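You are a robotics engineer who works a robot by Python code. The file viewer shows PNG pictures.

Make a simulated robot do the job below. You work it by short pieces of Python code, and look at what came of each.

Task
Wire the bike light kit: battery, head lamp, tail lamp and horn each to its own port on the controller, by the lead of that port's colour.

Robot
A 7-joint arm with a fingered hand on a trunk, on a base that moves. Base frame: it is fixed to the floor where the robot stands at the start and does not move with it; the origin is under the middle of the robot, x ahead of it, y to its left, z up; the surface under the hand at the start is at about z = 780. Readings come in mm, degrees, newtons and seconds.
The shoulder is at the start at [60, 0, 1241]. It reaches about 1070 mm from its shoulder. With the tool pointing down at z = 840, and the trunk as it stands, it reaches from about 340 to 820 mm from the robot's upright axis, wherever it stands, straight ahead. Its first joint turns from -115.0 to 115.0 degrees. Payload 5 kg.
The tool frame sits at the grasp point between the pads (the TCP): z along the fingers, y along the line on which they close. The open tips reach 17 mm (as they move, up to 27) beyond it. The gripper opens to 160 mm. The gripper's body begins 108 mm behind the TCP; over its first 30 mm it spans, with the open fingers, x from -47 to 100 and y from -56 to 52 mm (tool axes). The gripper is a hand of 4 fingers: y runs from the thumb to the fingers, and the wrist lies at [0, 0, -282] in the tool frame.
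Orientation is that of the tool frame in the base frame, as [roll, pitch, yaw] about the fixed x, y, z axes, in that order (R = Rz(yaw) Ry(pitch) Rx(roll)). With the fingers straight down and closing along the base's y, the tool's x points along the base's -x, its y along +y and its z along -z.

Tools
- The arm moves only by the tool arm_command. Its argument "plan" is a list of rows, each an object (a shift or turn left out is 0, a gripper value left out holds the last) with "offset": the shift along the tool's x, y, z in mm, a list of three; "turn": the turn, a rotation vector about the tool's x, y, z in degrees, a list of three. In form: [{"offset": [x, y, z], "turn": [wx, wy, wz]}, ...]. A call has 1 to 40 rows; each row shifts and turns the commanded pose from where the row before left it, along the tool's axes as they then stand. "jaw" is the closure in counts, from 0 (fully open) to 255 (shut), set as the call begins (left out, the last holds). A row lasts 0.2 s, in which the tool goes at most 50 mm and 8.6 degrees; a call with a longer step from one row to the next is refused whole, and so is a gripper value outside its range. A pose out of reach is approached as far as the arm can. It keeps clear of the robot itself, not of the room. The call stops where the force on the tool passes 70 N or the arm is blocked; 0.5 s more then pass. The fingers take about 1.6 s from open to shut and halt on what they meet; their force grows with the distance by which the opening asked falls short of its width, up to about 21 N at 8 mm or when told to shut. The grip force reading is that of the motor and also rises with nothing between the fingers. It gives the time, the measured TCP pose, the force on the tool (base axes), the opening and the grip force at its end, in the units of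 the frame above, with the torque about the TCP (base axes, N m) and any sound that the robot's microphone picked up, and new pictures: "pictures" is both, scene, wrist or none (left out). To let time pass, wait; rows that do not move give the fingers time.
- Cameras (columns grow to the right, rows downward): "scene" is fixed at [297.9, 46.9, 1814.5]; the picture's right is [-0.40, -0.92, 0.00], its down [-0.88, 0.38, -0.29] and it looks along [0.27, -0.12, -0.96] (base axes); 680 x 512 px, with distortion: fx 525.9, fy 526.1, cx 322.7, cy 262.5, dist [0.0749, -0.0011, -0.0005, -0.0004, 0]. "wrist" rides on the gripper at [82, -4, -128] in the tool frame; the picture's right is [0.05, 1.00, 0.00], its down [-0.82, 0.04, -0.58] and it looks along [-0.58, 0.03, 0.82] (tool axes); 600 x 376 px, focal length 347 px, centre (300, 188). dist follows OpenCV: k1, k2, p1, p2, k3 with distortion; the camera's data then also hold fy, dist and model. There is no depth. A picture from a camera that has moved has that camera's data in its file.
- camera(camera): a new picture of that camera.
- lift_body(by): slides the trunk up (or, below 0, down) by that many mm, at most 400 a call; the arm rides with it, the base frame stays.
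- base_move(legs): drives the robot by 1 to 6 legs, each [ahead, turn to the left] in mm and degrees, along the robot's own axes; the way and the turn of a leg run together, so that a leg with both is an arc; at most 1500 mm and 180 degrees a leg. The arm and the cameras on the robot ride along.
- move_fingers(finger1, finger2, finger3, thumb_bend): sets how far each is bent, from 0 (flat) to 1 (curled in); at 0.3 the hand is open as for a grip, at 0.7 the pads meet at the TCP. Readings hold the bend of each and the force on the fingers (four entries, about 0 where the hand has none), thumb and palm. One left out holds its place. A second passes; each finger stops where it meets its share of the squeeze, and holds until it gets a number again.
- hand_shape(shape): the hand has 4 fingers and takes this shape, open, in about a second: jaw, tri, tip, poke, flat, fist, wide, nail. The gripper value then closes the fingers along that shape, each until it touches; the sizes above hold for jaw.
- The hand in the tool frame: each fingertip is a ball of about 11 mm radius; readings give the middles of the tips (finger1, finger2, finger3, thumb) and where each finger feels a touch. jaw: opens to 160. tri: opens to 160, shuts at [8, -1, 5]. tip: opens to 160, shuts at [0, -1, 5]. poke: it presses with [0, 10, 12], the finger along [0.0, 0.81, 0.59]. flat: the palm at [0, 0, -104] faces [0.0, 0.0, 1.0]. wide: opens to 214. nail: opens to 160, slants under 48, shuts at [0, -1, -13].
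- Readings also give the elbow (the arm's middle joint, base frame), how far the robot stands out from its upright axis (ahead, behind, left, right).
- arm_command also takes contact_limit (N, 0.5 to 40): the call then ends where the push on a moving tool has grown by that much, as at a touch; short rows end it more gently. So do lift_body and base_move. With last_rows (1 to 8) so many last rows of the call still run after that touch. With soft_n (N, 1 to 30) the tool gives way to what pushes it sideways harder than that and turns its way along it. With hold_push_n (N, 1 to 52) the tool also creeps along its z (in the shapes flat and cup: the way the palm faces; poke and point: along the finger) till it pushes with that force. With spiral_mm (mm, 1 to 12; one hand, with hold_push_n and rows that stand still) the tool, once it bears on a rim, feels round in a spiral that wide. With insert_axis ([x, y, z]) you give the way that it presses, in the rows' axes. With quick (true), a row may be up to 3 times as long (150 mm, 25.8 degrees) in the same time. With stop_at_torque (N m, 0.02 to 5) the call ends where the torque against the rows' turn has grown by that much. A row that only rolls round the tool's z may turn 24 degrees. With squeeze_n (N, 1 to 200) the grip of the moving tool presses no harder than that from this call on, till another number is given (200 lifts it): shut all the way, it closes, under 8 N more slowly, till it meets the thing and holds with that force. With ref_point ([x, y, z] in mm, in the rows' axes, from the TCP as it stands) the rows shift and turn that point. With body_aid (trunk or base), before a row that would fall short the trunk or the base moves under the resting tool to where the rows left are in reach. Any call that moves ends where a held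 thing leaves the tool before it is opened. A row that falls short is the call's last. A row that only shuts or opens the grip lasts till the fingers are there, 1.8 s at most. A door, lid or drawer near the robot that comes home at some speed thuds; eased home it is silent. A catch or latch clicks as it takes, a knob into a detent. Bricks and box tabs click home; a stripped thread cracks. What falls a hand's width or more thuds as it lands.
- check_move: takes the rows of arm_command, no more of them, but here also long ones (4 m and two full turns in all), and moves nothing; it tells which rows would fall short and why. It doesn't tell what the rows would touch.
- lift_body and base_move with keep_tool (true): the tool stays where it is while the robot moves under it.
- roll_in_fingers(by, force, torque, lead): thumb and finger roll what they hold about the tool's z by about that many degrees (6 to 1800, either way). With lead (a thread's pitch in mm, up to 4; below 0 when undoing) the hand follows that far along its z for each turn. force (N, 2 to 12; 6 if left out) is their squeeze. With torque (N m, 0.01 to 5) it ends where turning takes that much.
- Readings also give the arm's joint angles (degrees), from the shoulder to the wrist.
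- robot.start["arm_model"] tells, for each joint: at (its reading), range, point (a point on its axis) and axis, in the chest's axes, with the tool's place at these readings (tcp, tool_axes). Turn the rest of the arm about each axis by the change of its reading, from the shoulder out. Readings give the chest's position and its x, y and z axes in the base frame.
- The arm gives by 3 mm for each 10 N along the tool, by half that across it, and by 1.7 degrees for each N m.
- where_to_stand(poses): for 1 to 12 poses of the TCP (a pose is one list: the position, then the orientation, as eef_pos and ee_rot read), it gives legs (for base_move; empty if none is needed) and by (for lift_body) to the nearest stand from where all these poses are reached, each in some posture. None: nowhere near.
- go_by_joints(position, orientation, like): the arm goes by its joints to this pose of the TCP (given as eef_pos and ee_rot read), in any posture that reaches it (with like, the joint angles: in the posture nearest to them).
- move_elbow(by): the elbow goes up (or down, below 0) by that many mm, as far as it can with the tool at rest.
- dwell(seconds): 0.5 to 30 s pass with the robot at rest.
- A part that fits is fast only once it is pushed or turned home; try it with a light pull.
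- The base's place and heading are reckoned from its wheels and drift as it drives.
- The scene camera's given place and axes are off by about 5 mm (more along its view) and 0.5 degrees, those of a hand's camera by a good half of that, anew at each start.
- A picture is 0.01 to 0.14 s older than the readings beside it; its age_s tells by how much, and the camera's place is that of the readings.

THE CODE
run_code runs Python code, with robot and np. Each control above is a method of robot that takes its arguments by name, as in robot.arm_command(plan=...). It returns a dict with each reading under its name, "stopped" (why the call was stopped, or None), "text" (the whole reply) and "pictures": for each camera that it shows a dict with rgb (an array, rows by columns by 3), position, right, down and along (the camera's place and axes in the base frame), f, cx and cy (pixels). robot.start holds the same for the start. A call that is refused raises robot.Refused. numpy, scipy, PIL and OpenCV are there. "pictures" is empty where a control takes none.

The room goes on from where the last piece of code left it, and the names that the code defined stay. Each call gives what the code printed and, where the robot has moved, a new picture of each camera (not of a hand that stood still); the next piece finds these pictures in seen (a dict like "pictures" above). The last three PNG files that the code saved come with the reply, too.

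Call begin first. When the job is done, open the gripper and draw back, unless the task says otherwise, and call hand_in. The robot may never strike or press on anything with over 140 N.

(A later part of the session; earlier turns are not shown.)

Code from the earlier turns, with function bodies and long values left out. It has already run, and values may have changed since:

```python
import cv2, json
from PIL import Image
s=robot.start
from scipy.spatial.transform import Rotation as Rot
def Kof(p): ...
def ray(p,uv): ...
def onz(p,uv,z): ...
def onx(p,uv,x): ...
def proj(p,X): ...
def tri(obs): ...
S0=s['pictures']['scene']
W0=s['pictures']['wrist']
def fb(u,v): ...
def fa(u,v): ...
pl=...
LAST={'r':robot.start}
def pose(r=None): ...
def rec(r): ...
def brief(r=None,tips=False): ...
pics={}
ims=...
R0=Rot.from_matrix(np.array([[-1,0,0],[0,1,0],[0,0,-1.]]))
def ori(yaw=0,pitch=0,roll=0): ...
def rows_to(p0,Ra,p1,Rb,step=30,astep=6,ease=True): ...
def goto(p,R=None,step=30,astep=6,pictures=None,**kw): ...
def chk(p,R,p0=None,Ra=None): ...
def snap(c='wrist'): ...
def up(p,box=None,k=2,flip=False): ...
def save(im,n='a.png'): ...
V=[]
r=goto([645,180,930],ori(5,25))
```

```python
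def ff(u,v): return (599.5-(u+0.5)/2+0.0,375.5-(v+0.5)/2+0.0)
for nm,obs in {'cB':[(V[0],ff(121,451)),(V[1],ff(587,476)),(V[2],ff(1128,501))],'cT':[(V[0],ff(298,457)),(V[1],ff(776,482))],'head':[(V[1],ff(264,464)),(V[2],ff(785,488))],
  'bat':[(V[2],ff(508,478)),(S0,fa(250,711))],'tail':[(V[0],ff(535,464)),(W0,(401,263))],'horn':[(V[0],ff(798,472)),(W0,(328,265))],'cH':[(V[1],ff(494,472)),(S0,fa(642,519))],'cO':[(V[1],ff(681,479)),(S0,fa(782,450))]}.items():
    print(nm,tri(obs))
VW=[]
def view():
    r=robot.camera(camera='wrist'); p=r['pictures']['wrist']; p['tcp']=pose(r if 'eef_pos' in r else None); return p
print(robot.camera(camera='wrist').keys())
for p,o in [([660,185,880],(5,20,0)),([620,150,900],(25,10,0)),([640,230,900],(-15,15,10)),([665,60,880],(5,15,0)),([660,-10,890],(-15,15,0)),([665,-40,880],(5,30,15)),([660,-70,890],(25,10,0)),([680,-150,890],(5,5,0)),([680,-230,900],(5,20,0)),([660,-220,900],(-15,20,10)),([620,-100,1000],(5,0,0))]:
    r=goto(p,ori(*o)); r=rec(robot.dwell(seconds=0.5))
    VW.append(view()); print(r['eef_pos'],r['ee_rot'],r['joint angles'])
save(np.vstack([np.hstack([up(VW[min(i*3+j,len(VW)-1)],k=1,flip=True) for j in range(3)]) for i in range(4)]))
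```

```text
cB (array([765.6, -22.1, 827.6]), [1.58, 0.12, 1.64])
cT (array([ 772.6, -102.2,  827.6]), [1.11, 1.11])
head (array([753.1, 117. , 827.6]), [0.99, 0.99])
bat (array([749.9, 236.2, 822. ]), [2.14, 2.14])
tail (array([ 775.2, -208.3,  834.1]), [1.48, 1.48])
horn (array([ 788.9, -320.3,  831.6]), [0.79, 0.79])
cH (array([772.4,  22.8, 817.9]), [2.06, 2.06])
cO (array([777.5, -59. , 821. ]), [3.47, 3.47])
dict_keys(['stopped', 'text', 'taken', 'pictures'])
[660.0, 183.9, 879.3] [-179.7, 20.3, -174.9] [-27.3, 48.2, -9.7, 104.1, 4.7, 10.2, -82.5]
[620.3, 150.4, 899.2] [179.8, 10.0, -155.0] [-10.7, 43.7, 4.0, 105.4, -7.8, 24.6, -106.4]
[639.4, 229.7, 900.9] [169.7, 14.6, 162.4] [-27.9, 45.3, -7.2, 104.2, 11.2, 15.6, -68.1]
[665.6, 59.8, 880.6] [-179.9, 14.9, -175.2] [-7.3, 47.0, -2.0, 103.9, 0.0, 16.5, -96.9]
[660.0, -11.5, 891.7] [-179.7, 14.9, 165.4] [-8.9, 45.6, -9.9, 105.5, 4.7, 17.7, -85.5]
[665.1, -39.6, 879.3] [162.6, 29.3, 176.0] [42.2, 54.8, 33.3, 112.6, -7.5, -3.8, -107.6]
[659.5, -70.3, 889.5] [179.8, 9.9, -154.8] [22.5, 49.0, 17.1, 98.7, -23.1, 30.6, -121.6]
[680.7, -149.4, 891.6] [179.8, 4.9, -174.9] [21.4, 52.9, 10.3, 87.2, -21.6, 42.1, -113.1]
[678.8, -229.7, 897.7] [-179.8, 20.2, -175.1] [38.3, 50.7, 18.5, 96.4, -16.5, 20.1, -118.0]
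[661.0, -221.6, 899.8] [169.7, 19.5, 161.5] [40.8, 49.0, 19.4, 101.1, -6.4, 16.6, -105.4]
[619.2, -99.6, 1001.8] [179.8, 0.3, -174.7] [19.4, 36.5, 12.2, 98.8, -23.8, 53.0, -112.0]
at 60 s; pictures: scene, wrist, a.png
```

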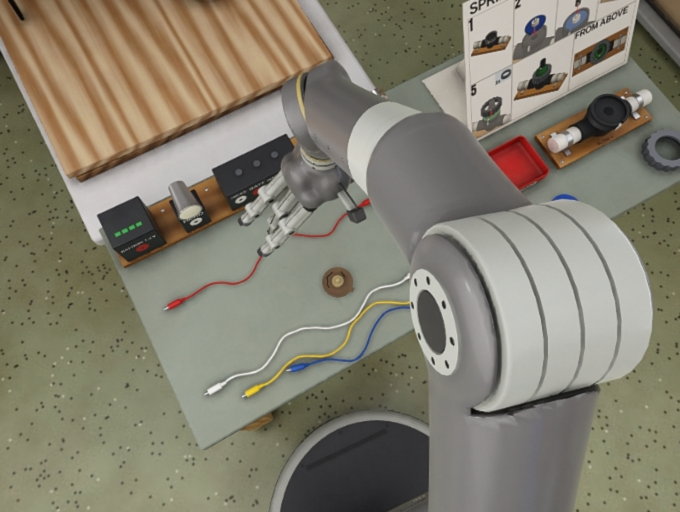

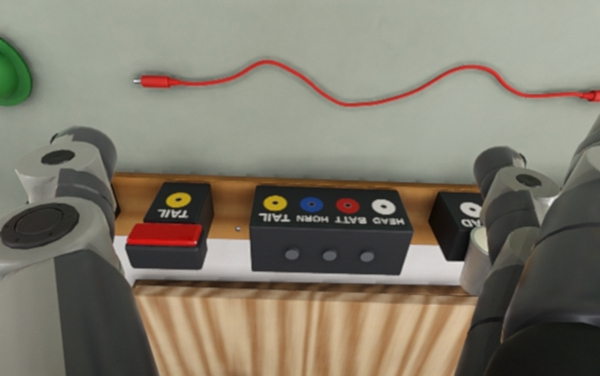

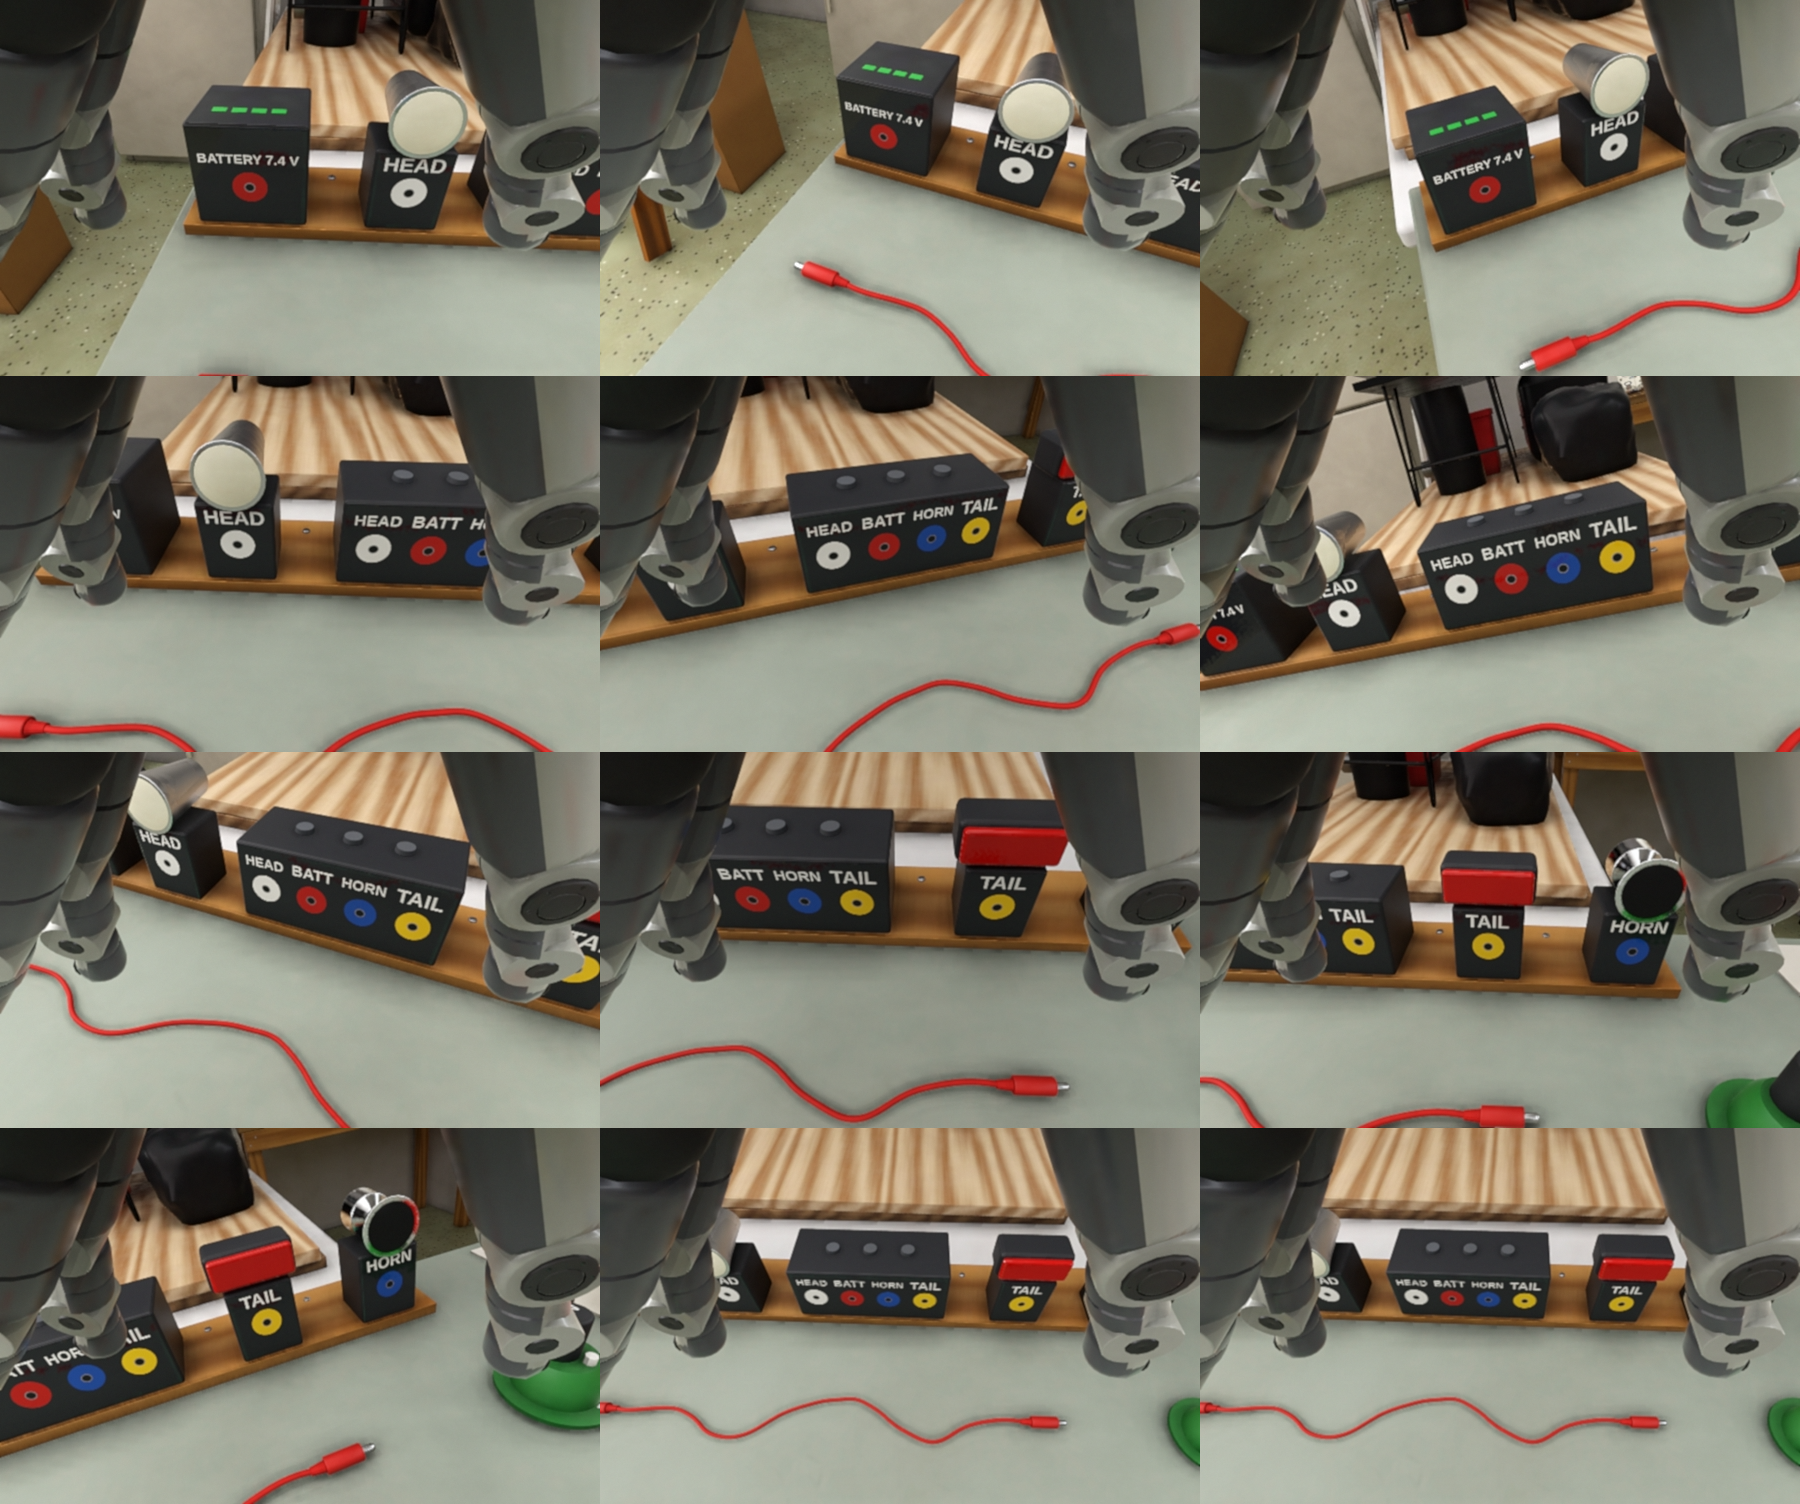

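```python
from scipy.optimize import least_squares
from scipy import ndimage as ndi
np.set_printoptions(precision=2,suppress=True)
YAW=5.2
def axes(yaw):
    a=np.radians(yaw); return np.array([np.cos(a),np.sin(a),0]),np.array([-np.sin(a),np.cos(a),0]),np.array([0,0,1.])
N,L,U=axes(YAW)
P0={'bat':[742,237,827.6],'head':[753.1,117,827.6],'cH':[762,18,827.6],'cB':[765.6,-22.1,827.6],'cO':[769,-62,827.6],'cT':[772.6,-102.2,827.6],'tail':[782,-206,827.6],'horn':[792,-320,827.6]}
P0={k:np.array(v) for k,v in P0.items()}
COL={'bat':'r','head':'w','cH':'w','cB':'r','cO':'b','cT':'y','tail':'y','horn':'b'}
def score(im,c):
    im=im.astype(float);R,G,B=im[...,0],im[...,1],im[...,2]
    return {'r':R,'w':(R+G+B)/3,'b':B,'y':(R+G)/2}[c]
def rect(p,X,e1,e2,half=20,res=0.25):
    g=np.arange(-half,half+1e-6,res);A,B=np.meshgrid(g,g)
    pts=X+A.reshape(-1,1)*e1+B.reshape(-1,1)*e2
    uv=proj(p,pts).reshape(len(g),len(g),2).astype(np.float32)
    return cv2.remap(p['rgb'],uv[...,0],uv[...,1],cv2.INTER_CUBIC),g
def findport(p,X,c,rad=12.5,search=7,use=None):
    im,g=rect(p,X,-L,-U,24)
    sc=ndi.gaussian_filter(score(im,c),1.5)
    th=np.linspace(0,2*np.pi,72,endpoint=False)
    def samp(x,y): return ndi.map_coordinates(sc,[(y+24)/.25,(x+24)/.25],order=1,mode='nearest')
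    best=None
    for dx in np.arange(-search,search+.1,1):
        for dy in np.arange(-search,search+.1,1):
            v=np.mean(samp(dx+(rad-1.5)*np.cos(th),dy+(rad-1.5)*np.sin(th))-samp(dx+(rad+1.5)*np.cos(th),dy+(rad+1.5)*np.sin(th)))
            if best is None or v>best[0]: best=(v,dx,dy)
    c0=np.array(best[1:]);rr=np.arange(rad-3.5,rad+3.5,.05)
    for it in range(2):
        E=[];St=[]
        for t in th:
            v=samp(c0[0]+rr*np.cos(t),c0[1]+rr*np.sin(t));d=-np.gradient(ndi.gaussian_filter1d(v,5));i=np.argmax(d)
            E.append(c0+rr[i]*np.array([np.cos(t),np.sin(t)]));St.append(d[i])
        E=np.array(E)
        f=least_squares(lambda q:np.linalg.norm(E-q[:2],axis=1)-q[2],[*c0,rad],loss='cauchy',f_scale=0.2);c0=f.x[:2]
    inl=np.mean(np.abs(f.fun)<0.4)
    Xc=X-L*c0[0]-U*c0[1]
    for e in E: cv2.circle(im,(int(round((e[0]+24)/.25)),int(round((e[1]+24)/.25))),1,(0,255,0),-1)
    return proj(p,Xc),f.x[2],inl,im,Xc
allv=V+VW
OBS=[];tiles=[]
for i,p in enumerate(allv):
    for k,X in P0.items():
        uv=proj(p,X)
        if not(20<uv[0]<580 and 15<uv[1]<360): continue
        q,rad,inl,im,Xc=findport(p,X,COL[k])
        if inl>0.85 and 11<rad<14:
            OBS.append((i,k,q)); cv2.putText(im,f'{i}{k} {rad:.1f}',(2,14),0,0.5,(255,255,0)); tiles.append(im)
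print(len(OBS))
while len(tiles)%8: tiles.append(tiles[0]*0)
save(np.vstack([np.hstack(tiles[i:i+8]) for i in range(0,len(tiles),8)]))
def corr(p,c):
    q=dict(p);M=np.stack([p['right'],p['down'],p['along']],1)
    u,_,vt=np.linalg.svd(M);M=u@vt
    q['position']=p['position']+M@c[:3];M=M@Rot.from_rotvec(np.radians(c[3:6])).as_matrix()
    q['right'],q['down'],q['along']=M.T
    if len(c)>6:q['f']=p['f']*(1+c[6]/100)
    return q
keys=list(P0)
def res(x):
    c=x[:7];out=[]
    for i,k,q in OBS: out+=list(proj(corr(allv[i],c),x[7+3*keys.index(k):][:3])-q)
    return np.r_[out,c[:3]/3*.7,c[3:6]/.3*.7,c[6]/0.3]
f=least_squares(res,np.r_[np.zeros(7),np.concatenate([P0[k] for k in keys])])
print(f.x[:7],'rms',np.sqrt(np.mean(f.fun[:-7]**2)))
for j,k in enumerate(keys): X=f.x[7+3*j:][:3];print(k,X,X@N,X@L)
for (i,k,q),e in zip(OBS,f.fun[:-7].reshape(-1,2)): print(i,k,e,end='; ')
```

```text
47
[ 1.26  0.21  0.48 -0.2  -0.4   0.24  0.04] rms 0.6328784232840333
bat [745.58 231.24 827.51] 763.471857013892 162.71049563577674
head [755.26 115.92 827.98] 762.6590351090645 46.98994666946387
cH [763.25  16.   828.88] 761.5631298834589 -53.24491586496964
cB [767.03 -23.76 828.74] 761.7239095040089 -93.18180567998532
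cO [770.32 -63.53 829.2 ] 761.3947803985496 -133.0866027202643
cT [ 774.48 -103.2   828.86] 761.9381553082917 -172.96949652461853
tail [ 783.15 -207.73  829.45] 761.0975735201558 -277.8582811186321
horn [ 798.71 -323.42  826.22] 766.1126074103338 -394.4828117295752
0 cB [0.1  0.76]; 0 cT [-0.19  1.06]; 0 tail [-0.04  1.1 ]; 0 horn [-0.42  1.61]; 1 head [-0.7   0.22]; 1 cH [-0.76 -0.  ]; 1 cB [-0.81 -0.08]; 1 cO [-0.89  0.05]; 1 cT [-0.8   0.05]; 2 bat [-0.8  -0.12]; 2 head [-0.47 -0.27]; 2 cB [-0.23 -0.4 ]; 3 bat [-0.28  0.3 ]; 3 head [-0.56 -0.09]; 4 bat [ 0.82 -0.94]; 4 head [ 0.98 -1.41]; 5 bat [0.79 0.52]; 5 head [0.76 0.27]; 6 head [-0.    1.12]; 6 cH [-0.1   0.77]; 6 cB [0.19 0.68]; 7 cH [ 0.2 -0.8]; 7 cB [ 0.27 -0.83]; 7 cO [ 0.22 -0.73]; 7 cT [ 0.56 -0.78]; 8 head [ 0.52 -0.25]; 8 cH [ 0.4  -0.13]; 8 cB [ 0.17 -0.22]; 8 cO [0.2  0.04]; 8 cT [ 0.19 -0.11]; 9 head [-0.12  0.29]; 9 cH [ 0.02 -0.01]; 9 cB [-0.21 -0.26]; 9 cO [-0.24 -0.16]; 9 cT [-0.56 -0.24]; 10 cB [0.45 0.77]; 10 cO [0.68 0.9 ]; 10 cT [0.28 0.92]; 10 tail [0.19 0.45]; 11 cT [ 1.36 -0.84]; 11 tail [ 1.06 -1.18]; 11 horn [ 0.99 -1.27]; 12 cB [-0.34 -0.5 ]; 12 cO [-0.21 -0.3 ]; 12 cT [-0.86 -0.04]; 12 tail [-1.3   0.13]; 12 horn [-0.76  0.03];
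at 60 s; pictures: a.png
```

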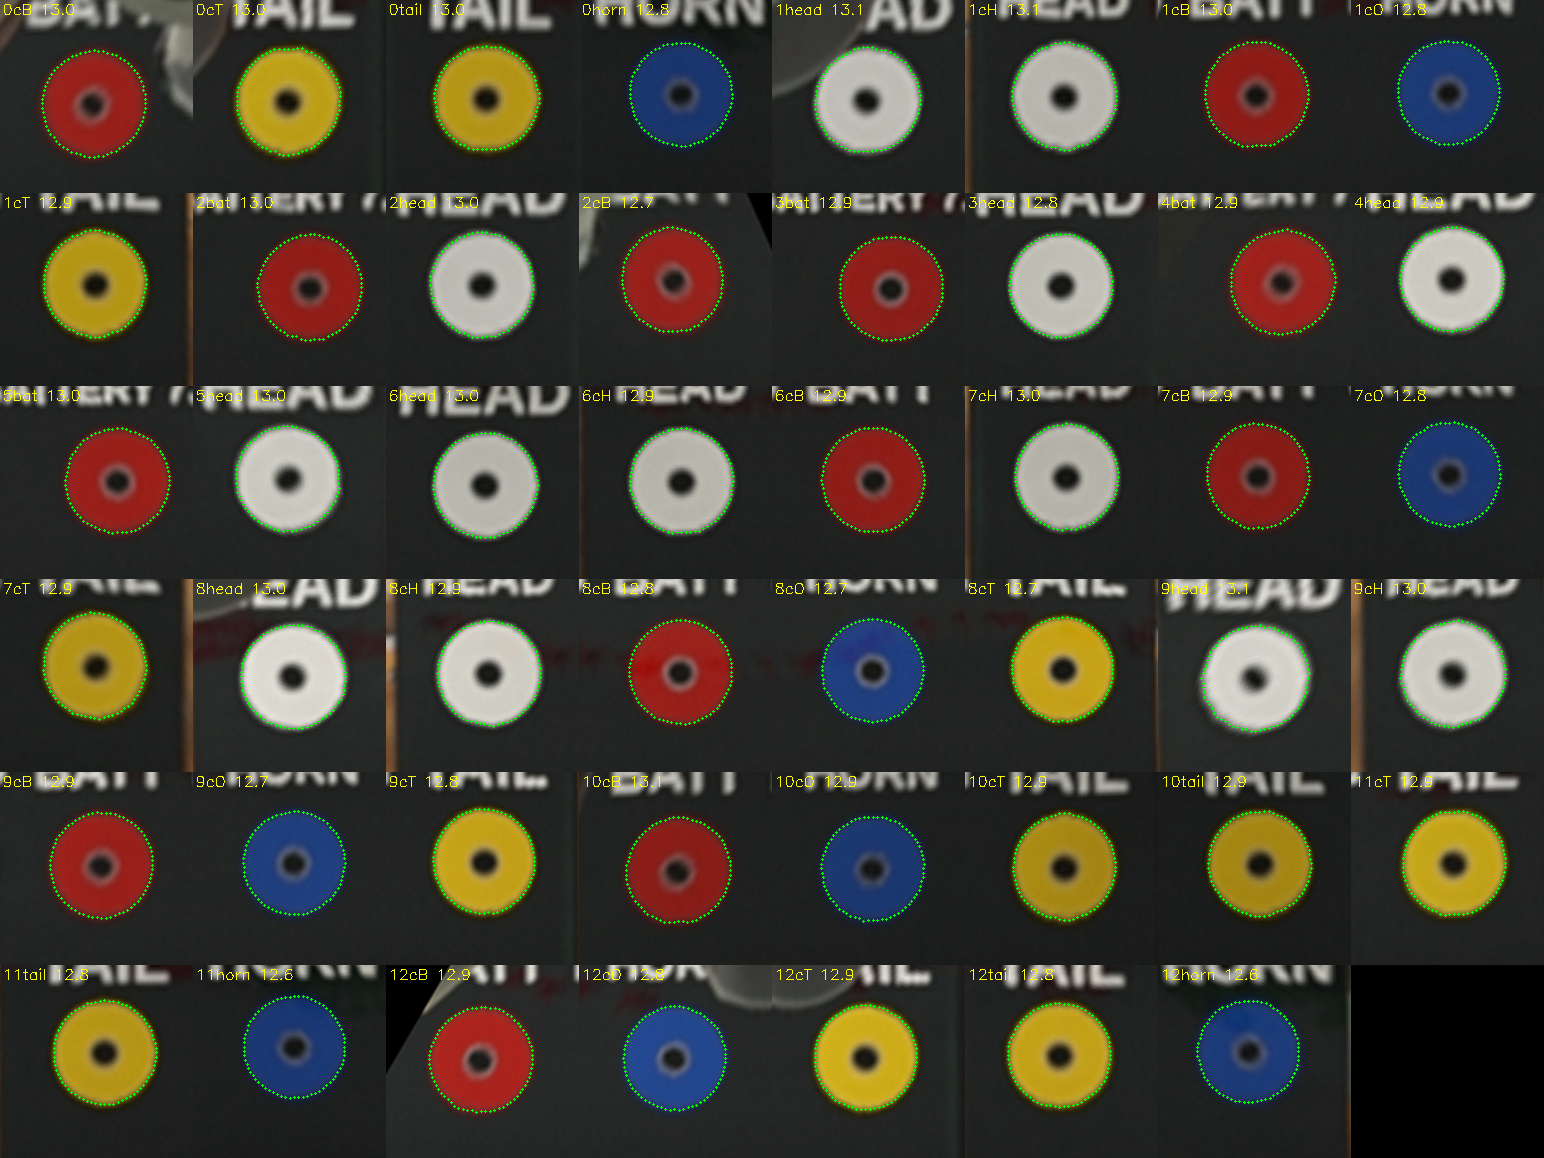

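```python
def ports_from(x):
    n,l,u=axes(x[7]); return {k:n*x[8]+u*x[9]+l*x[10+j] for j,k in enumerate(keys)}
nv=len(allv)
def res2(x):
    c=x[:7];P=ports_from(x);out=[];d=x[18:].reshape(nv,6)
    cams=[corr(allv[i],np.r_[c[:6]+d[i],c[6]]) for i in range(nv)]
    for i,k,q in OBS: out+=list((proj(cams[i],P[k])-q)/0.15)
    return np.r_[out,c[:3]/3,c[3:6]/.3,c[6]/0.2,(d[:,:3]/0.4).ravel(),(d[:,3:]/0.08).ravel()]
f2=least_squares(res2,np.r_[np.zeros(7),5.2,762,828,[P0[k]@L for k in keys],np.zeros(nv*6)])
print(f2.x[:18]); cov=np.linalg.inv(f2.jac.T@f2.jac); print(np.sqrt(np.diag(cov))[:18]); print('cost',2*f2.cost,len(OBS)*2)
CC=f2.x[:7];PORT=ports_from(f2.x);YAW=f2.x[7];N,L,U=axes(YAW);FACE=f2.x[8];ZP=f2.x[9]
for k in keys: print(k,PORT[k])
def C(p): return corr(p,CC)
# front face ortho
def ortho(p,o,e1,e2,w,h,res):
    A,B=np.meshgrid(np.arange(0,w,res),np.arange(0,h,res))
    uv=proj(p,o+A.reshape(-1,1)*e1+B.reshape(-1,1)*e2).reshape(*A.shape,2).astype(np.float32)
    return cv2.remap(p['rgb'],uv[...,0],uv[...,1],cv2.INTER_CUBIC)
def onplane(p,uv,n,d):
    o,v=ray(p,uv);return o+v*(d-o@n)/(v@n)
def nlu(X): return np.array([X@N,X@L,X[2]])
print('batt top',nlu(onplane(C(V[2]),ff(400,374),N,FACE)),nlu(onplane(C(V[2]),ff(611,380),N,FACE)),'bottom',nlu(onplane(C(V[2]),ff(607,540),N,FACE)))
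print('ctrl top',nlu(onplane(C(V[1]),ff(433,393),N,FACE)),nlu(onplane(C(V[1]),ff(847,408),N,FACE)))
def g(i,u,v): return (599-(u-600*(i%3)),375-(v-376*(i//3)))
print('headlamp',[nlu(x) if j==0 else x for j,x in enumerate(tri([(C(V[2]),ff(810,375)),(C(VW[0]),g(0,428,121)),(C(VW[1]),g(1,1036,113)),(C(VW[2]),g(2,1619,85)),(C(VW[3]),g(3,228,476))]))])
print('horn',[nlu(x) if j==0 else x for j,x in enumerate(tri([(C(V[0]),ff(822,364)),(C(VW[8]),g(8,1649,888)),(C(VW[9]),g(9,391,1224))]))])
print('tail lens TL',[nlu(x) if j==0 else x for j,x in enumerate(tri([(C(V[0]),ff(449,331)),(C(VW[8]),g(8,1442,871)),(C(VW[9]),g(9,207,1266)),(C(VW[7]),g(7,960,830))]))])
print('redR tip',tri([(C(VW[7]),g(7,1069,1086)),(C(VW[8]),g(8,1539,1117)),(C(VW[9]),g(9,374,1447)),(C(VW[10]),g(10,1067,1422))]))
print('redL tip',tri([(C(VW[1]),g(1,794,265)),(C(VW[2]),g(2,1521,367))]))
print('rail corner',[nlu(x) if j==0 else x for j,x in enumerate(tri([(C(V[2]),ff(391,543)),(C(VW[0]),g(0,184,225)),(C(VW[1]),g(1,834,156)),(C(VW[2]),g(2,1435,244))]))])
save(np.vstack([up(VW[7],(100,10,250,80),8),up(VW[1],(300,70,450,140),8)]))
```

```text
[   0.34    0.38    0.08   -0.3    -0.06    0.3     0.07    5.25  762.34
  829.2   162.41   47.19  -52.93  -92.94 -132.98 -172.87 -277.99 -392.94]
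[0.77 0.8  1.03 0.13 0.07 0.05 0.19 0.08 0.67 1.05 1.27 1.19 1.16 1.16
 1.17 1.18 1.25 1.39]
cost 45.11609374508657 94
bat [744.26 231.53 829.2 ]
head [754.81 116.79 829.2 ]
cH [763.98  17.1  829.2 ]
cB [767.65 -22.75 829.2 ]
cO [771.31 -62.62 829.2 ]
cT [ 774.96 -102.34  829.2 ]
tail [ 784.59 -207.02  829.2 ]
horn [ 795.11 -321.49  829.2 ]
batt top [762.34 202.72 878.03] [762.34 121.37 878.42] bottom [762.34 121.06 797.13]
ctrl top [762.34 -29.45 867.56] [ 762.34 -194.95  867.25]
headlamp [array([760.08,  46.51, 884.49]), [0.75, 0.87, 1.05, 0.2, 0.83]]
horn [array([ 758.44, -391.77,  885.91]), [2.01, 1.76, 0.25]]
tail lens TL [array([ 768.45, -244.46,  889.34]), [0.55, 1.44, 0.8, 1.15]]
redR tip (array([ 674.12, -255.29,  787.91]), [0.91, 0.88, 1.66, 1.2])
redL tip (array([621.9 , 239.42, 788.28]), [0.32, 0.32])
rail corner [array([758.24, 214.91, 793.96]), [1.18, 0.6, 1.03, 0.86]]
at 60 s; pictures: a.png
```

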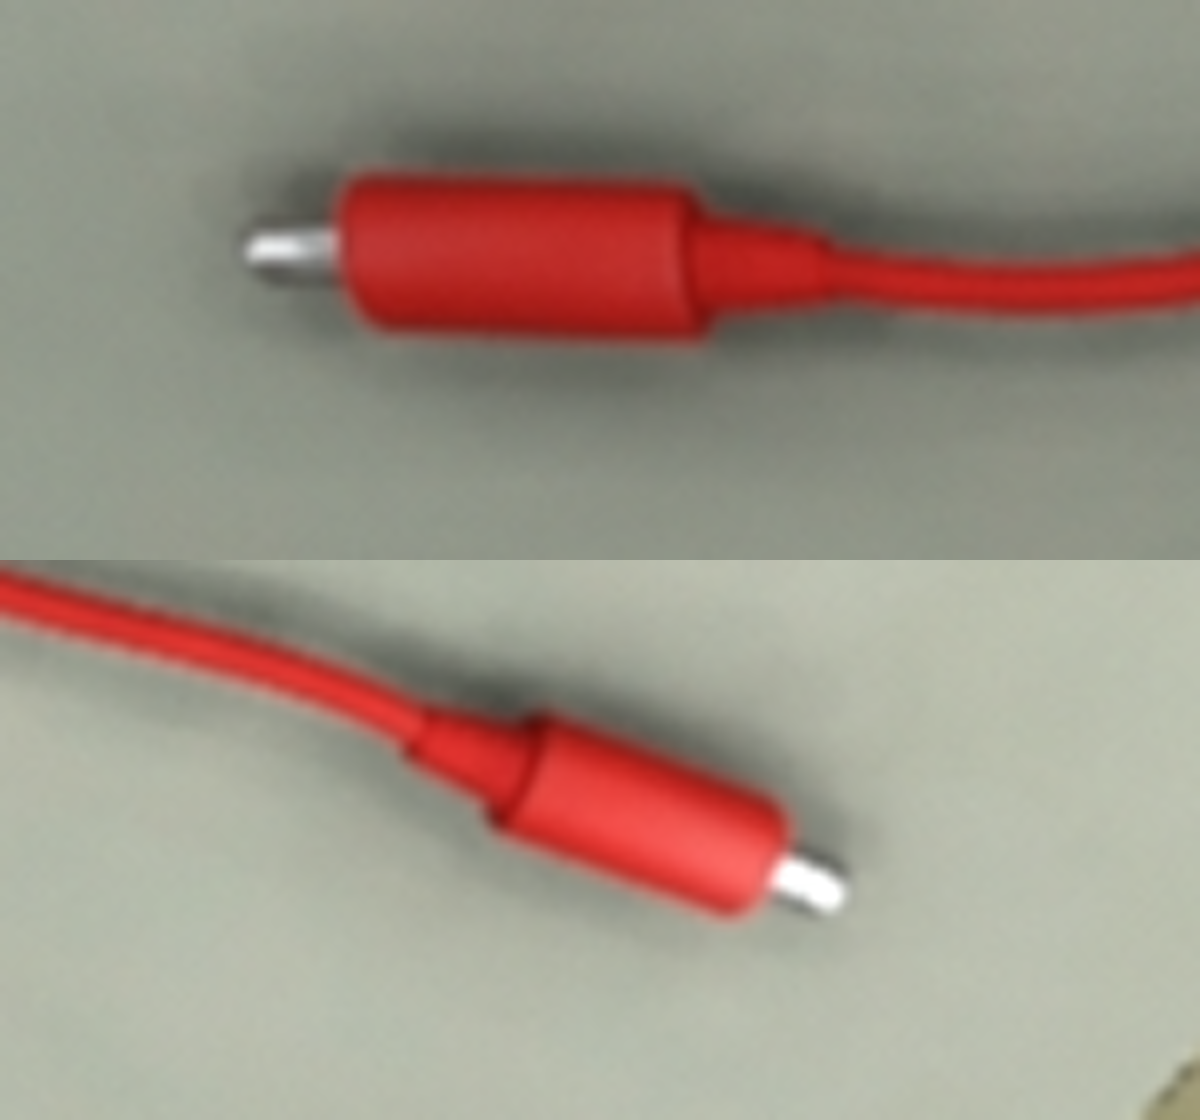

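```python
r=goto([560,-300,1000],ori(5,0))
ims=[]
def both():
    return np.hstack([snap()['rgb'],cv2.resize(snap('scene')['rgb'][90:278,330:630],None,fx=2,fy=2,interpolation=cv2.INTER_CUBIC)])
r=rec(robot.arm_command(plan=[{}],jaw=225)); print(r['fingertips'],r['bend'],r['grip_width'])
for b in [0.5,0.7,0.8,0.9,1.0]:
    r=rec(robot.move_fingers(finger3=b)); print(b,r['fingertips'],r['bend'],r['grip_width'],r['shape'])
ims.append(both())
r=rec(robot.move_fingers(finger1=1.0)); print(r['fingertips'],r['bend'])
ims.append(both())
for b in [0.6,0.66,0.72]:
    r=rec(robot.move_fingers(finger2=b,thumb_bend=b)); print(b,r['fingertips'],r['bend'],r['grip_width'],r['finger forces'])
    if b>0.62: ims.append(both())
print(r['text'])
save(np.vstack(ims))
```

```text
[[29.8, 123.3, -13.3], [0.4, 19.2, -12.6], [-30.2, 125.1, -15.4], [-0.2, -23.1, -14.0]] [0.02, 0.71, 0.01, 0.56] 18.6
0.5 [[30.0, 124.8, -15.3], [0.0, 20.3, -12.0], [-29.5, 90.5, 6.7], [-0.2, -23.1, -14.0]] [0.02, 0.71, 0.3, 0.56] 135.5 fingers
0.7 [[30.0, 124.8, -15.3], [0.0, 20.3, -12.0], [-29.8, 50.9, 15.1], [-0.2, -23.1, -14.0]] [0.02, 0.71, 0.48, 0.56] 135.5 fingers
0.8 [[30.0, 124.8, -15.3], [0.0, 20.3, -12.0], [-30.1, 7.9, 6.3], [0.1, -21.8, -13.5]] [0.02, 0.71, 0.71, 0.52] 134.9 fingers
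0.9 [[30.0, 124.8, -15.3], [0.0, 20.3, -12.0], [-29.7, -14.3, -8.3], [0.1, -21.8, -13.5]] [0.02, 0.71, 0.81, 0.52] 134.8 fingers
1.0 [[30.0, 124.8, -15.3], [0.0, 20.3, -12.0], [-30.9, -25.1, -28.7], [0.1, -21.8, -13.5]] [0.02, 0.71, 0.9, 0.52] 134.8 fingers
[[30.1, 86.6, 8.5], [0.0, 20.3, -12.0], [-30.1, -25.0, -44.0], [0.1, -21.8, -13.5]] [0.32, 0.71, 0.96, 0.52]
0.6 [[29.9, 36.9, 15.1], [-0.2, 19.4, -3.2], [-30.2, -24.8, -53.7], [0.5, -30.7, 3.3]] [0.55, 0.69, 1.0, 0.6] 60.0 [0.1, 0.0, 0.1, 0.0, 0.0, 0.0]
0.66 [[30.0, -9.6, 1.0], [0.2, 17.7, 6.4], [-30.2, -24.8, -53.7], [-1.0, -21.2, 3.9]] [0.77, 0.66, 1.0, 0.66] 17.4 [0.1, 0.0, 0.0, 0.0, 0.0, 0.0]
0.72 [[29.5, -19.3, -10.6], [0.6, 9.7, 5.6], [-30.2, -24.8, -53.7], [-0.9, -10.6, 2.3]] [0.83, 0.71, 1.0, 0.71] 19.6 [0.0, 0.1, 0.1, 0.0, 0.0, 0.1]
t: 77.4
eef_pos: [559.2, -299.6, 999.7]
ee_rot: [-179.8, 0.1, -175.2]
wrist_force: [1.1, 0.1, -0.3]
mean force: [-0.03, -0.09, 0.16]
torque: [-0.03, 0.04, 0.04]
grip_width: 19.6
grip_force: 0.0
shape: fingers
bend: [0.83, 0.71, 1.0, 0.71]
finger forces: [0.0, 0.1, 0.1, 0.0, 0.0, 0.1]
fingertips: [[29.5, -19.3, -10.6], [0.6, 9.7, 5.6], [-30.2, -24.8, -53.7], [-0.9, -10.6, 2.3]]
joint angles: [39.1, 38.2, 10.9, 95.7, -23.9, 54.5, -133.3]
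elbow: [273.2, -166.1, 1521.9]
trunk travel left (down, up): [-850.0, 140.0]
robot x, y, heading: [-0.1, -2.3, -0.3]
stands out: [624.0, 302.0, 345.0, 370.0]
chest position: [0.2, -0.7, 1241.0]
chest axes: [[1.0, 0.0, -0.0001], [0.0, 1.0, 0.0001], [0.0001, -0.0001, 1.0]]
at 77 s; pictures: scene, wrist, a.png
```

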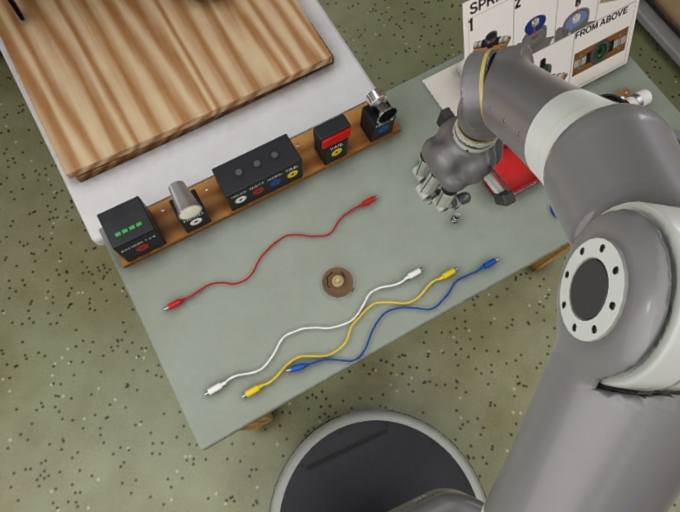

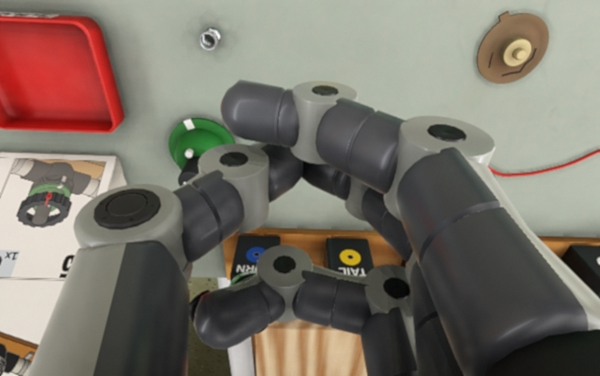

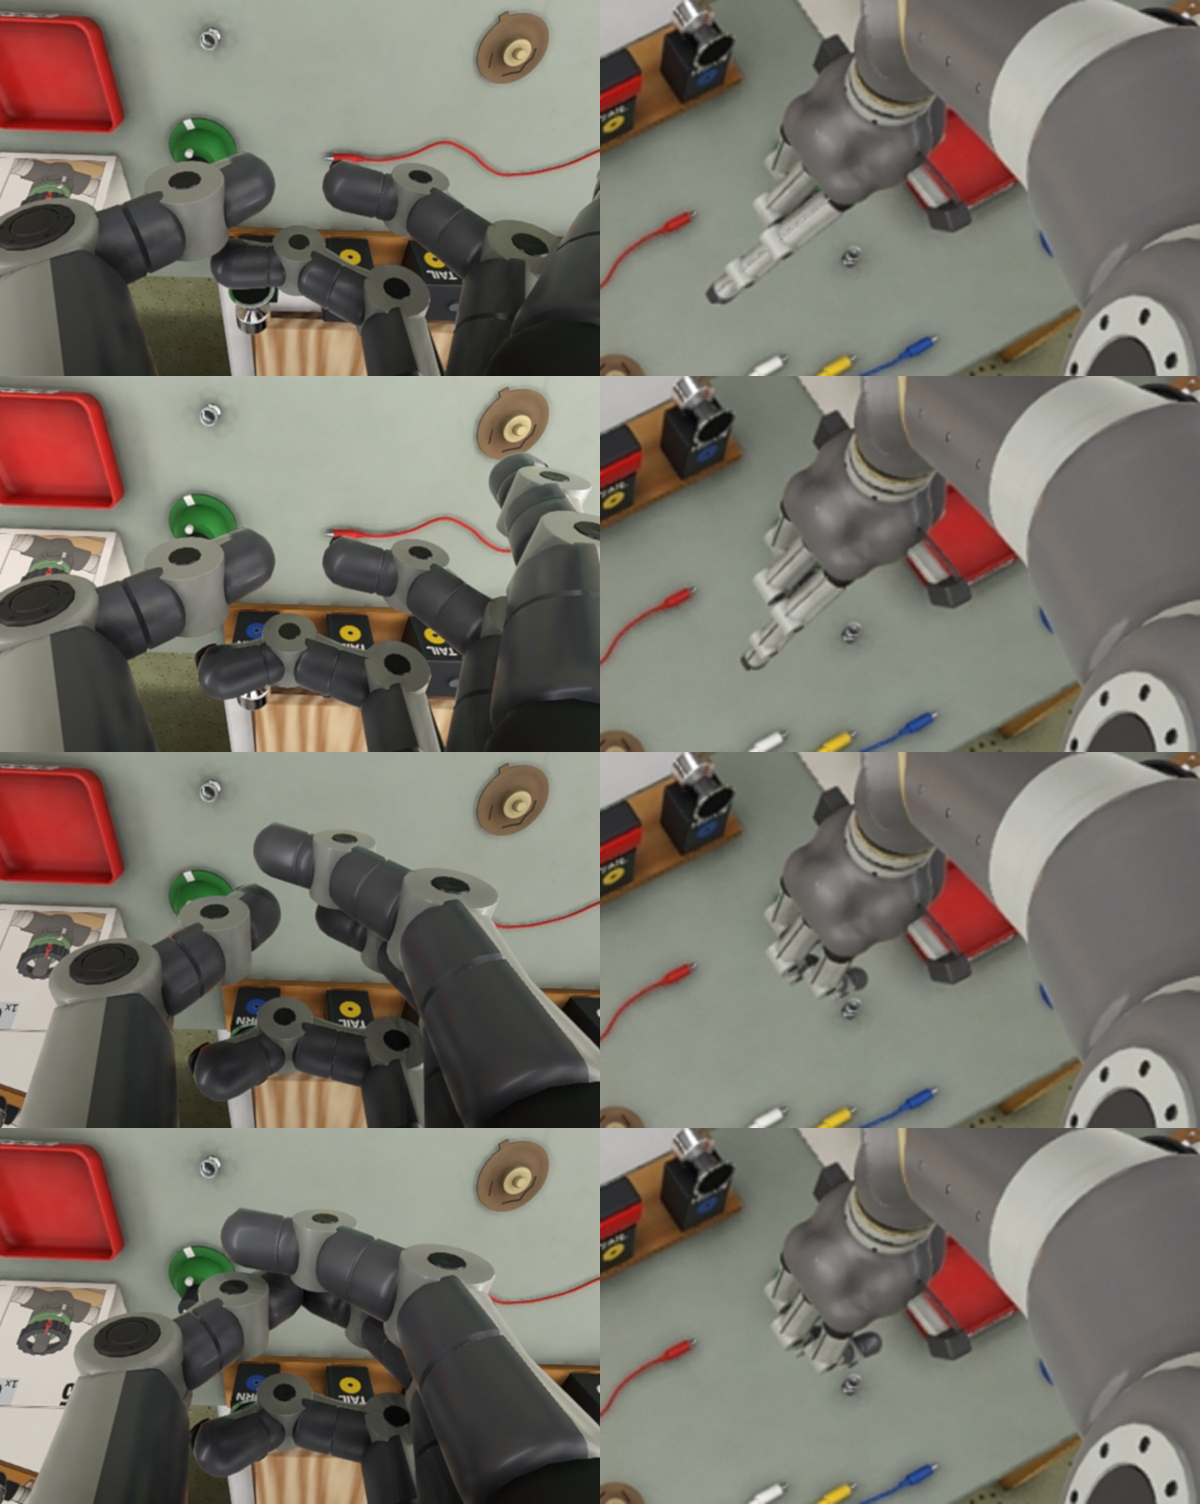

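```python
r=rec(robot.hand_shape(shape='tip')); r=rec(robot.dwell(seconds=4)); r=rec(robot.arm_command(plan=[{}],jaw=200)); brief(r,True)
DIM=dict(L=28.,R=6.25,tip=8.,rt=2.75,sr=11.,r1=4.2,r2=2.8)
def dirv(yaw,el=0):
    a,b=np.radians([yaw,el]);return np.array([np.cos(a)*np.cos(b),np.sin(a)*np.cos(b),np.sin(b)])
def ring(c,d,r,n=48):
    e1=np.cross(d,[0,0,1.]);e1/=np.linalg.norm(e1);e2=np.cross(d,e1);t=np.linspace(0,2*np.pi,n,endpoint=False)
    return c+r*(np.cos(t)[:,None]*e1+np.sin(t)[:,None]*e2)
def parts(F,d,D=None):
    D=D or DIM
    return [np.vstack([ring(F,d,D['R']-0.7),ring(F-d*0.7,d,D['R']),ring(F-d*(D['L']-0.7),d,D['R']),ring(F-d*D['L'],d,D['R']-0.7)]),
            np.vstack([ring(F-d*D['L'],d,D['r1']),ring(F-d*(D['L']+D['sr']),d,D['r2'])]),
            np.vstack([ring(F,d,D['rt']),ring(F+d*(D['tip']-0.5),d,D['rt']),ring(F+d*D['tip'],d,D['rt']-0.5)])]
def hull(p,pts):
    uv=proj(p,pts).astype(np.float32);return cv2.convexHull(uv)[:,0,:]
def overlay(p,F,d,half=50,k=8,extra=None,flip=True,D=None,ctr=None,draw=True):
    c=proj(p,F-d*10) if ctr is None else ctr
    x0,y0=int(c[0]-half),int(c[1]-half)
    M=np.array([[k,0,-k*x0+(k-1)/2],[0,k,-k*y0+(k-1)/2]],float)
    im=cv2.warpAffine(p['rgb'],M,(2*half*k,2*half*k),flags=cv2.INTER_CUBIC)
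    T=lambda uv:np.round((np.atleast_2d(uv)@M[:,:2].T+M[:,2])).astype(np.int32)
    if draw:
        for pts in parts(F,d,D): cv2.polylines(im,[T(hull(p,pts))],True,(0,255,0),1,cv2.LINE_AA)
        DD=D or DIM
        cv2.polylines(im,[T(proj(p,ring(F-d*DD['L'],d,DD['R'])))],True,(0,255,255),1,cv2.LINE_AA)
    for e in extra or []:
        e=np.atleast_2d(e)
        if len(e)==1: cv2.drawMarker(im,tuple(int(v) for v in T(proj(p,e))[0]),(255,0,255),cv2.MARKER_CROSS,14,1)
        else: cv2.polylines(im,[T(proj(p,e))],True,(255,0,255),1,cv2.LINE_AA)
    return im[::-1,::-1].copy() if flip else im
def colmask(im,c):
    im=im.astype(float);R,G,B=im[...,0],im[...,1],im[...,2]
    if c=='r': return np.clip((R-G-15)/110,0,1)
    if c=='y': return np.clip(((R+G)/2-B-20)/100,0,1)
    if c=='b': return np.clip((B-R-10)/80,0,1)
def silh(p,F,d,x0,y0,w,h,D=None,which=(0,1),ss=4):
    m=np.zeros((h*ss,w*ss),np.uint8)
    pp=parts(F,d,D)
    for i in which:
        H=(hull(p,pp[i])-[x0,y0]+0.5)*ss-0.5
        cv2.fillConvexPoly(m,np.round(H*16).astype(np.int32),255,cv2.LINE_AA,4)
    return cv2.GaussianBlur(cv2.resize(m,(w,h),interpolation=cv2.INTER_AREA).astype(float)/255,(0,0),0.7)
def fitred(views,x0):
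    def unpack(x):
        D=dict(DIM);D['L'],D['R'],D['sr'],D['r1'],D['r2']=x[4:9];return x[:3],dirv(x[3]),D
    bx=[]
    for p in views:
        c=proj(p,x0[:3]-dirv(x0[3])*18);a,b=max(0,int(c[0]-45)),max(0,int(c[1]-30));m=colmask(p['rgb'][b:b+60,a:a+90],'r');bx.append((a,b,m))
    def res(x):
        F,d,D=unpack(x);o=[]
        for j,(p,(a,b,m)) in enumerate(zip(views,bx)):
            q=dict(p);q['cx']=p['cx']+x[9+2*j];q['cy']=p['cy']+x[10+2*j]
            o.append((silh(q,F,d,a,b,m.shape[1],m.shape[0],D)-m).ravel())
        return np.r_[np.concatenate(o),x[9:]*0.5]
    x=np.r_[x0,np.zeros(2*len(views))]
    def jac(x):
        return np.stack([(res(x+e*0.3)-res(x-e*0.3))/0.6 for e in np.eye(len(x))],1)
    f=least_squares(res,x,jac,max_nfev=25);return f.x,unpack(f.x)
vs=[C(VW[i]) for i in (7,8,9,10)]
x,(F,d,D)=fitred(vs,np.array([674,-247,788,-87,28,6.25,11,4.2,2.8]));print(x)
save(np.hstack([overlay(p,F,d,45,5,D=D) for p in vs]))
```

```text
t 85.1 pos [559.2, -299.6, 999.7] rot [-179.8, 0.1, -175.2] F [0.2, 0.2, 0.3] T [0.0, 0.01, 0.0] w 34.4 gf 0.1 ff [0.0, 0.1, 0.1, 0.0, 0.1, 0.1] stop None
  tips [[30.2, 124.8, -15.6], [-0.4, 27.4, 6.3], [-29.1, 125.2, -14.9], [0.5, -30.7, 3.4]] bend [0.01, 0.62, 0.01, 0.61] J [39.1, 38.2, 10.9, 95.7, -23.9, 54.5, -133.3]
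   mean force [0.16, 0.08, -0.01]
   joints allow a turn about the tool's z of [360.0, -60.0]
[ 672.09 -245.73  789.06  -85.05   25.68    5.43   34.51    3.32    0.28
   -0.27   -1.24   -1.64    0.76    1.41    0.05    0.67    1.09]
at 85 s; pictures: scene, wrist, a.png
```

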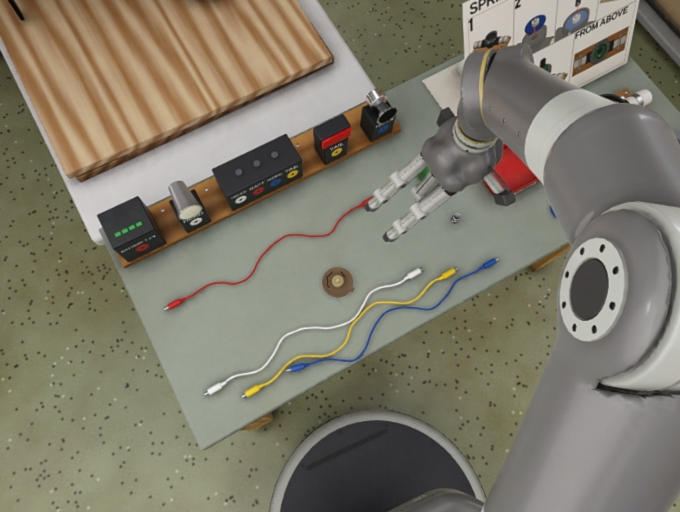

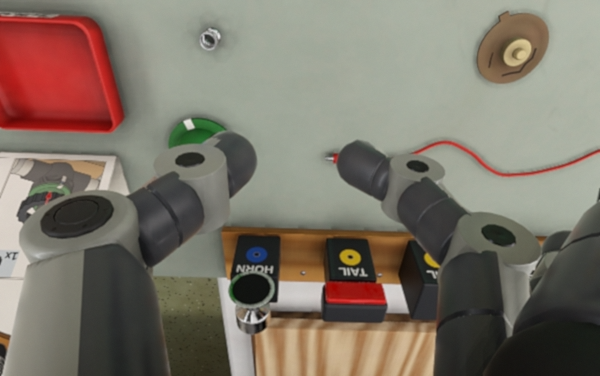

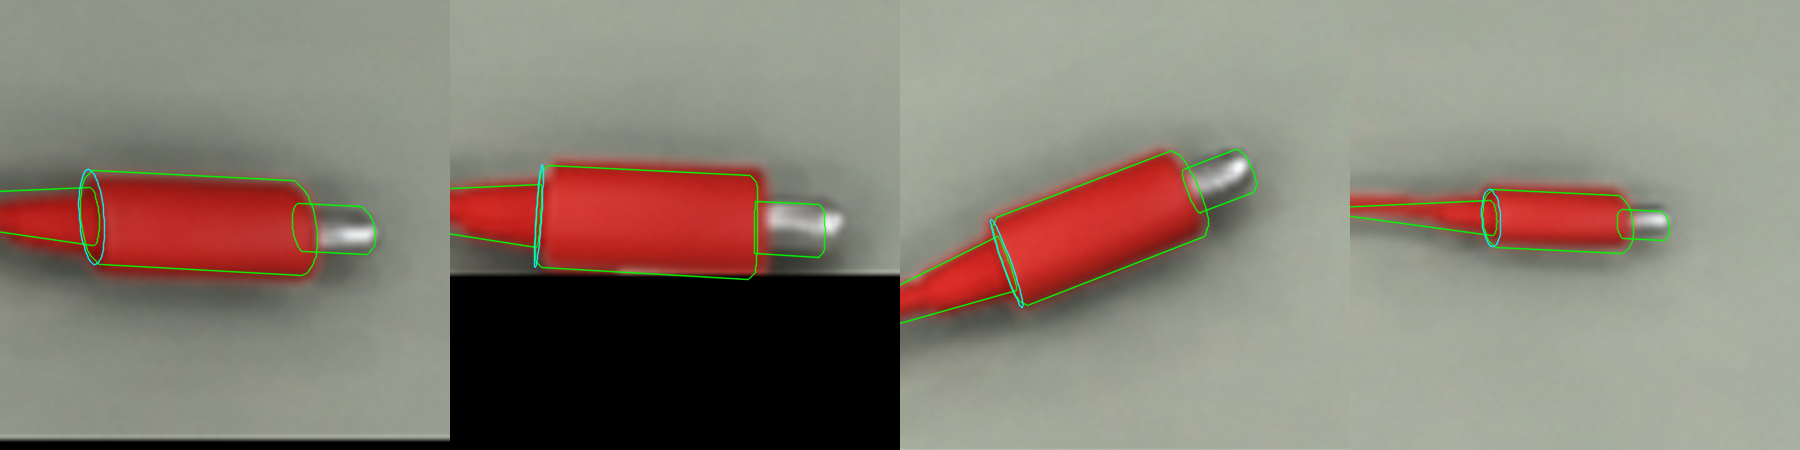

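```python
DIM=dict(L=26.,R=5.75,tip=9.,rt=2.6,sr=10.,r1=3.7,r2=2.5)
G=np.array([0,-1.5,5.])
def tcp_for(pinch,R): return np.array(pinch,float)-R.apply(G)
print('poster',onz(S0,(467,144),783),onz(S0,(424,81),783), 'solenoid',onz(S0,(434,169),790),'screw',onz(S0,(455,218),785))
Rg=ori(-84,25)
print(chk(tcp_for([489,-240,900],Rg),Rg))
r=goto(tcp_for([500,-240,960],Rg),Rg); brief(r,True)
r=goto(tcp_for([489,-240,850],Rg),Rg); brief(r,True)
w1=view()
F=np.array([491,-256,788.5]);d=dirv(-84)
save(overlay(C(w1),F,d,50,8))
```

```text
poster [ 710.4  -477.79  783.  ] [ 890.95 -463.59  783.  ] solenoid [ 683.27 -382.36  790.  ] screw [ 566.53 -372.94  785.  ]
every row is in reach
fingertips at the last pose, as now bent (base frame): [[611.0, -190.0, 906.0], [517.0, -237.0, 899.0], [616.0, -245.0, 931.0], [459.0, -242.0, 902.0]]
t 89.3 pos [500.6, -236.6, 963.5] rot [-179.6, 24.8, 96.1] F [0.0, 0.3, -0.6] T [0.01, 0.01, 0.01] w 34.0 gf 0.1 ff [0.0, 0.0, 0.1, 0.1, 0.0, 0.1] stop None
  tips [[30.5, 124.7, -14.8], [-0.4, 27.4, 6.3], [-29.1, 125.2, -14.9], [0.5, -30.7, 3.4]] bend [0.01, 0.62, 0.01, 0.61] J [-16.9, 37.3, -37.5, 122.1, -11.2, 21.6, -19.1]
   joints allow a turn about the tool's z of [270.0, -190.0]
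t 90.9 pos [492.0, -239.1, 853.6] rot [-179.8, 25.1, 95.9] F [-0.1, 0.1, 0.0] T [0.01, -0.01, -0.03] w 34.0 gf 0.1 ff [0.1, 0.0, 0.0, 0.0, 0.0, 0.1] stop None
  tips [[30.5, 124.7, -14.8], [-0.4, 27.4, 6.3], [-29.1, 125.2, -14.9], [0.5, -30.7, 3.4]] bend [0.01, 0.62, 0.01, 0.61] J [-12.3, 52.0, -31.3, 120.6, -4.3, 6.9, -12.1]
   joints allow a turn about the tool's z of [270.0, -220.0]
at 91 s; pictures: scene, wrist, a.png
```

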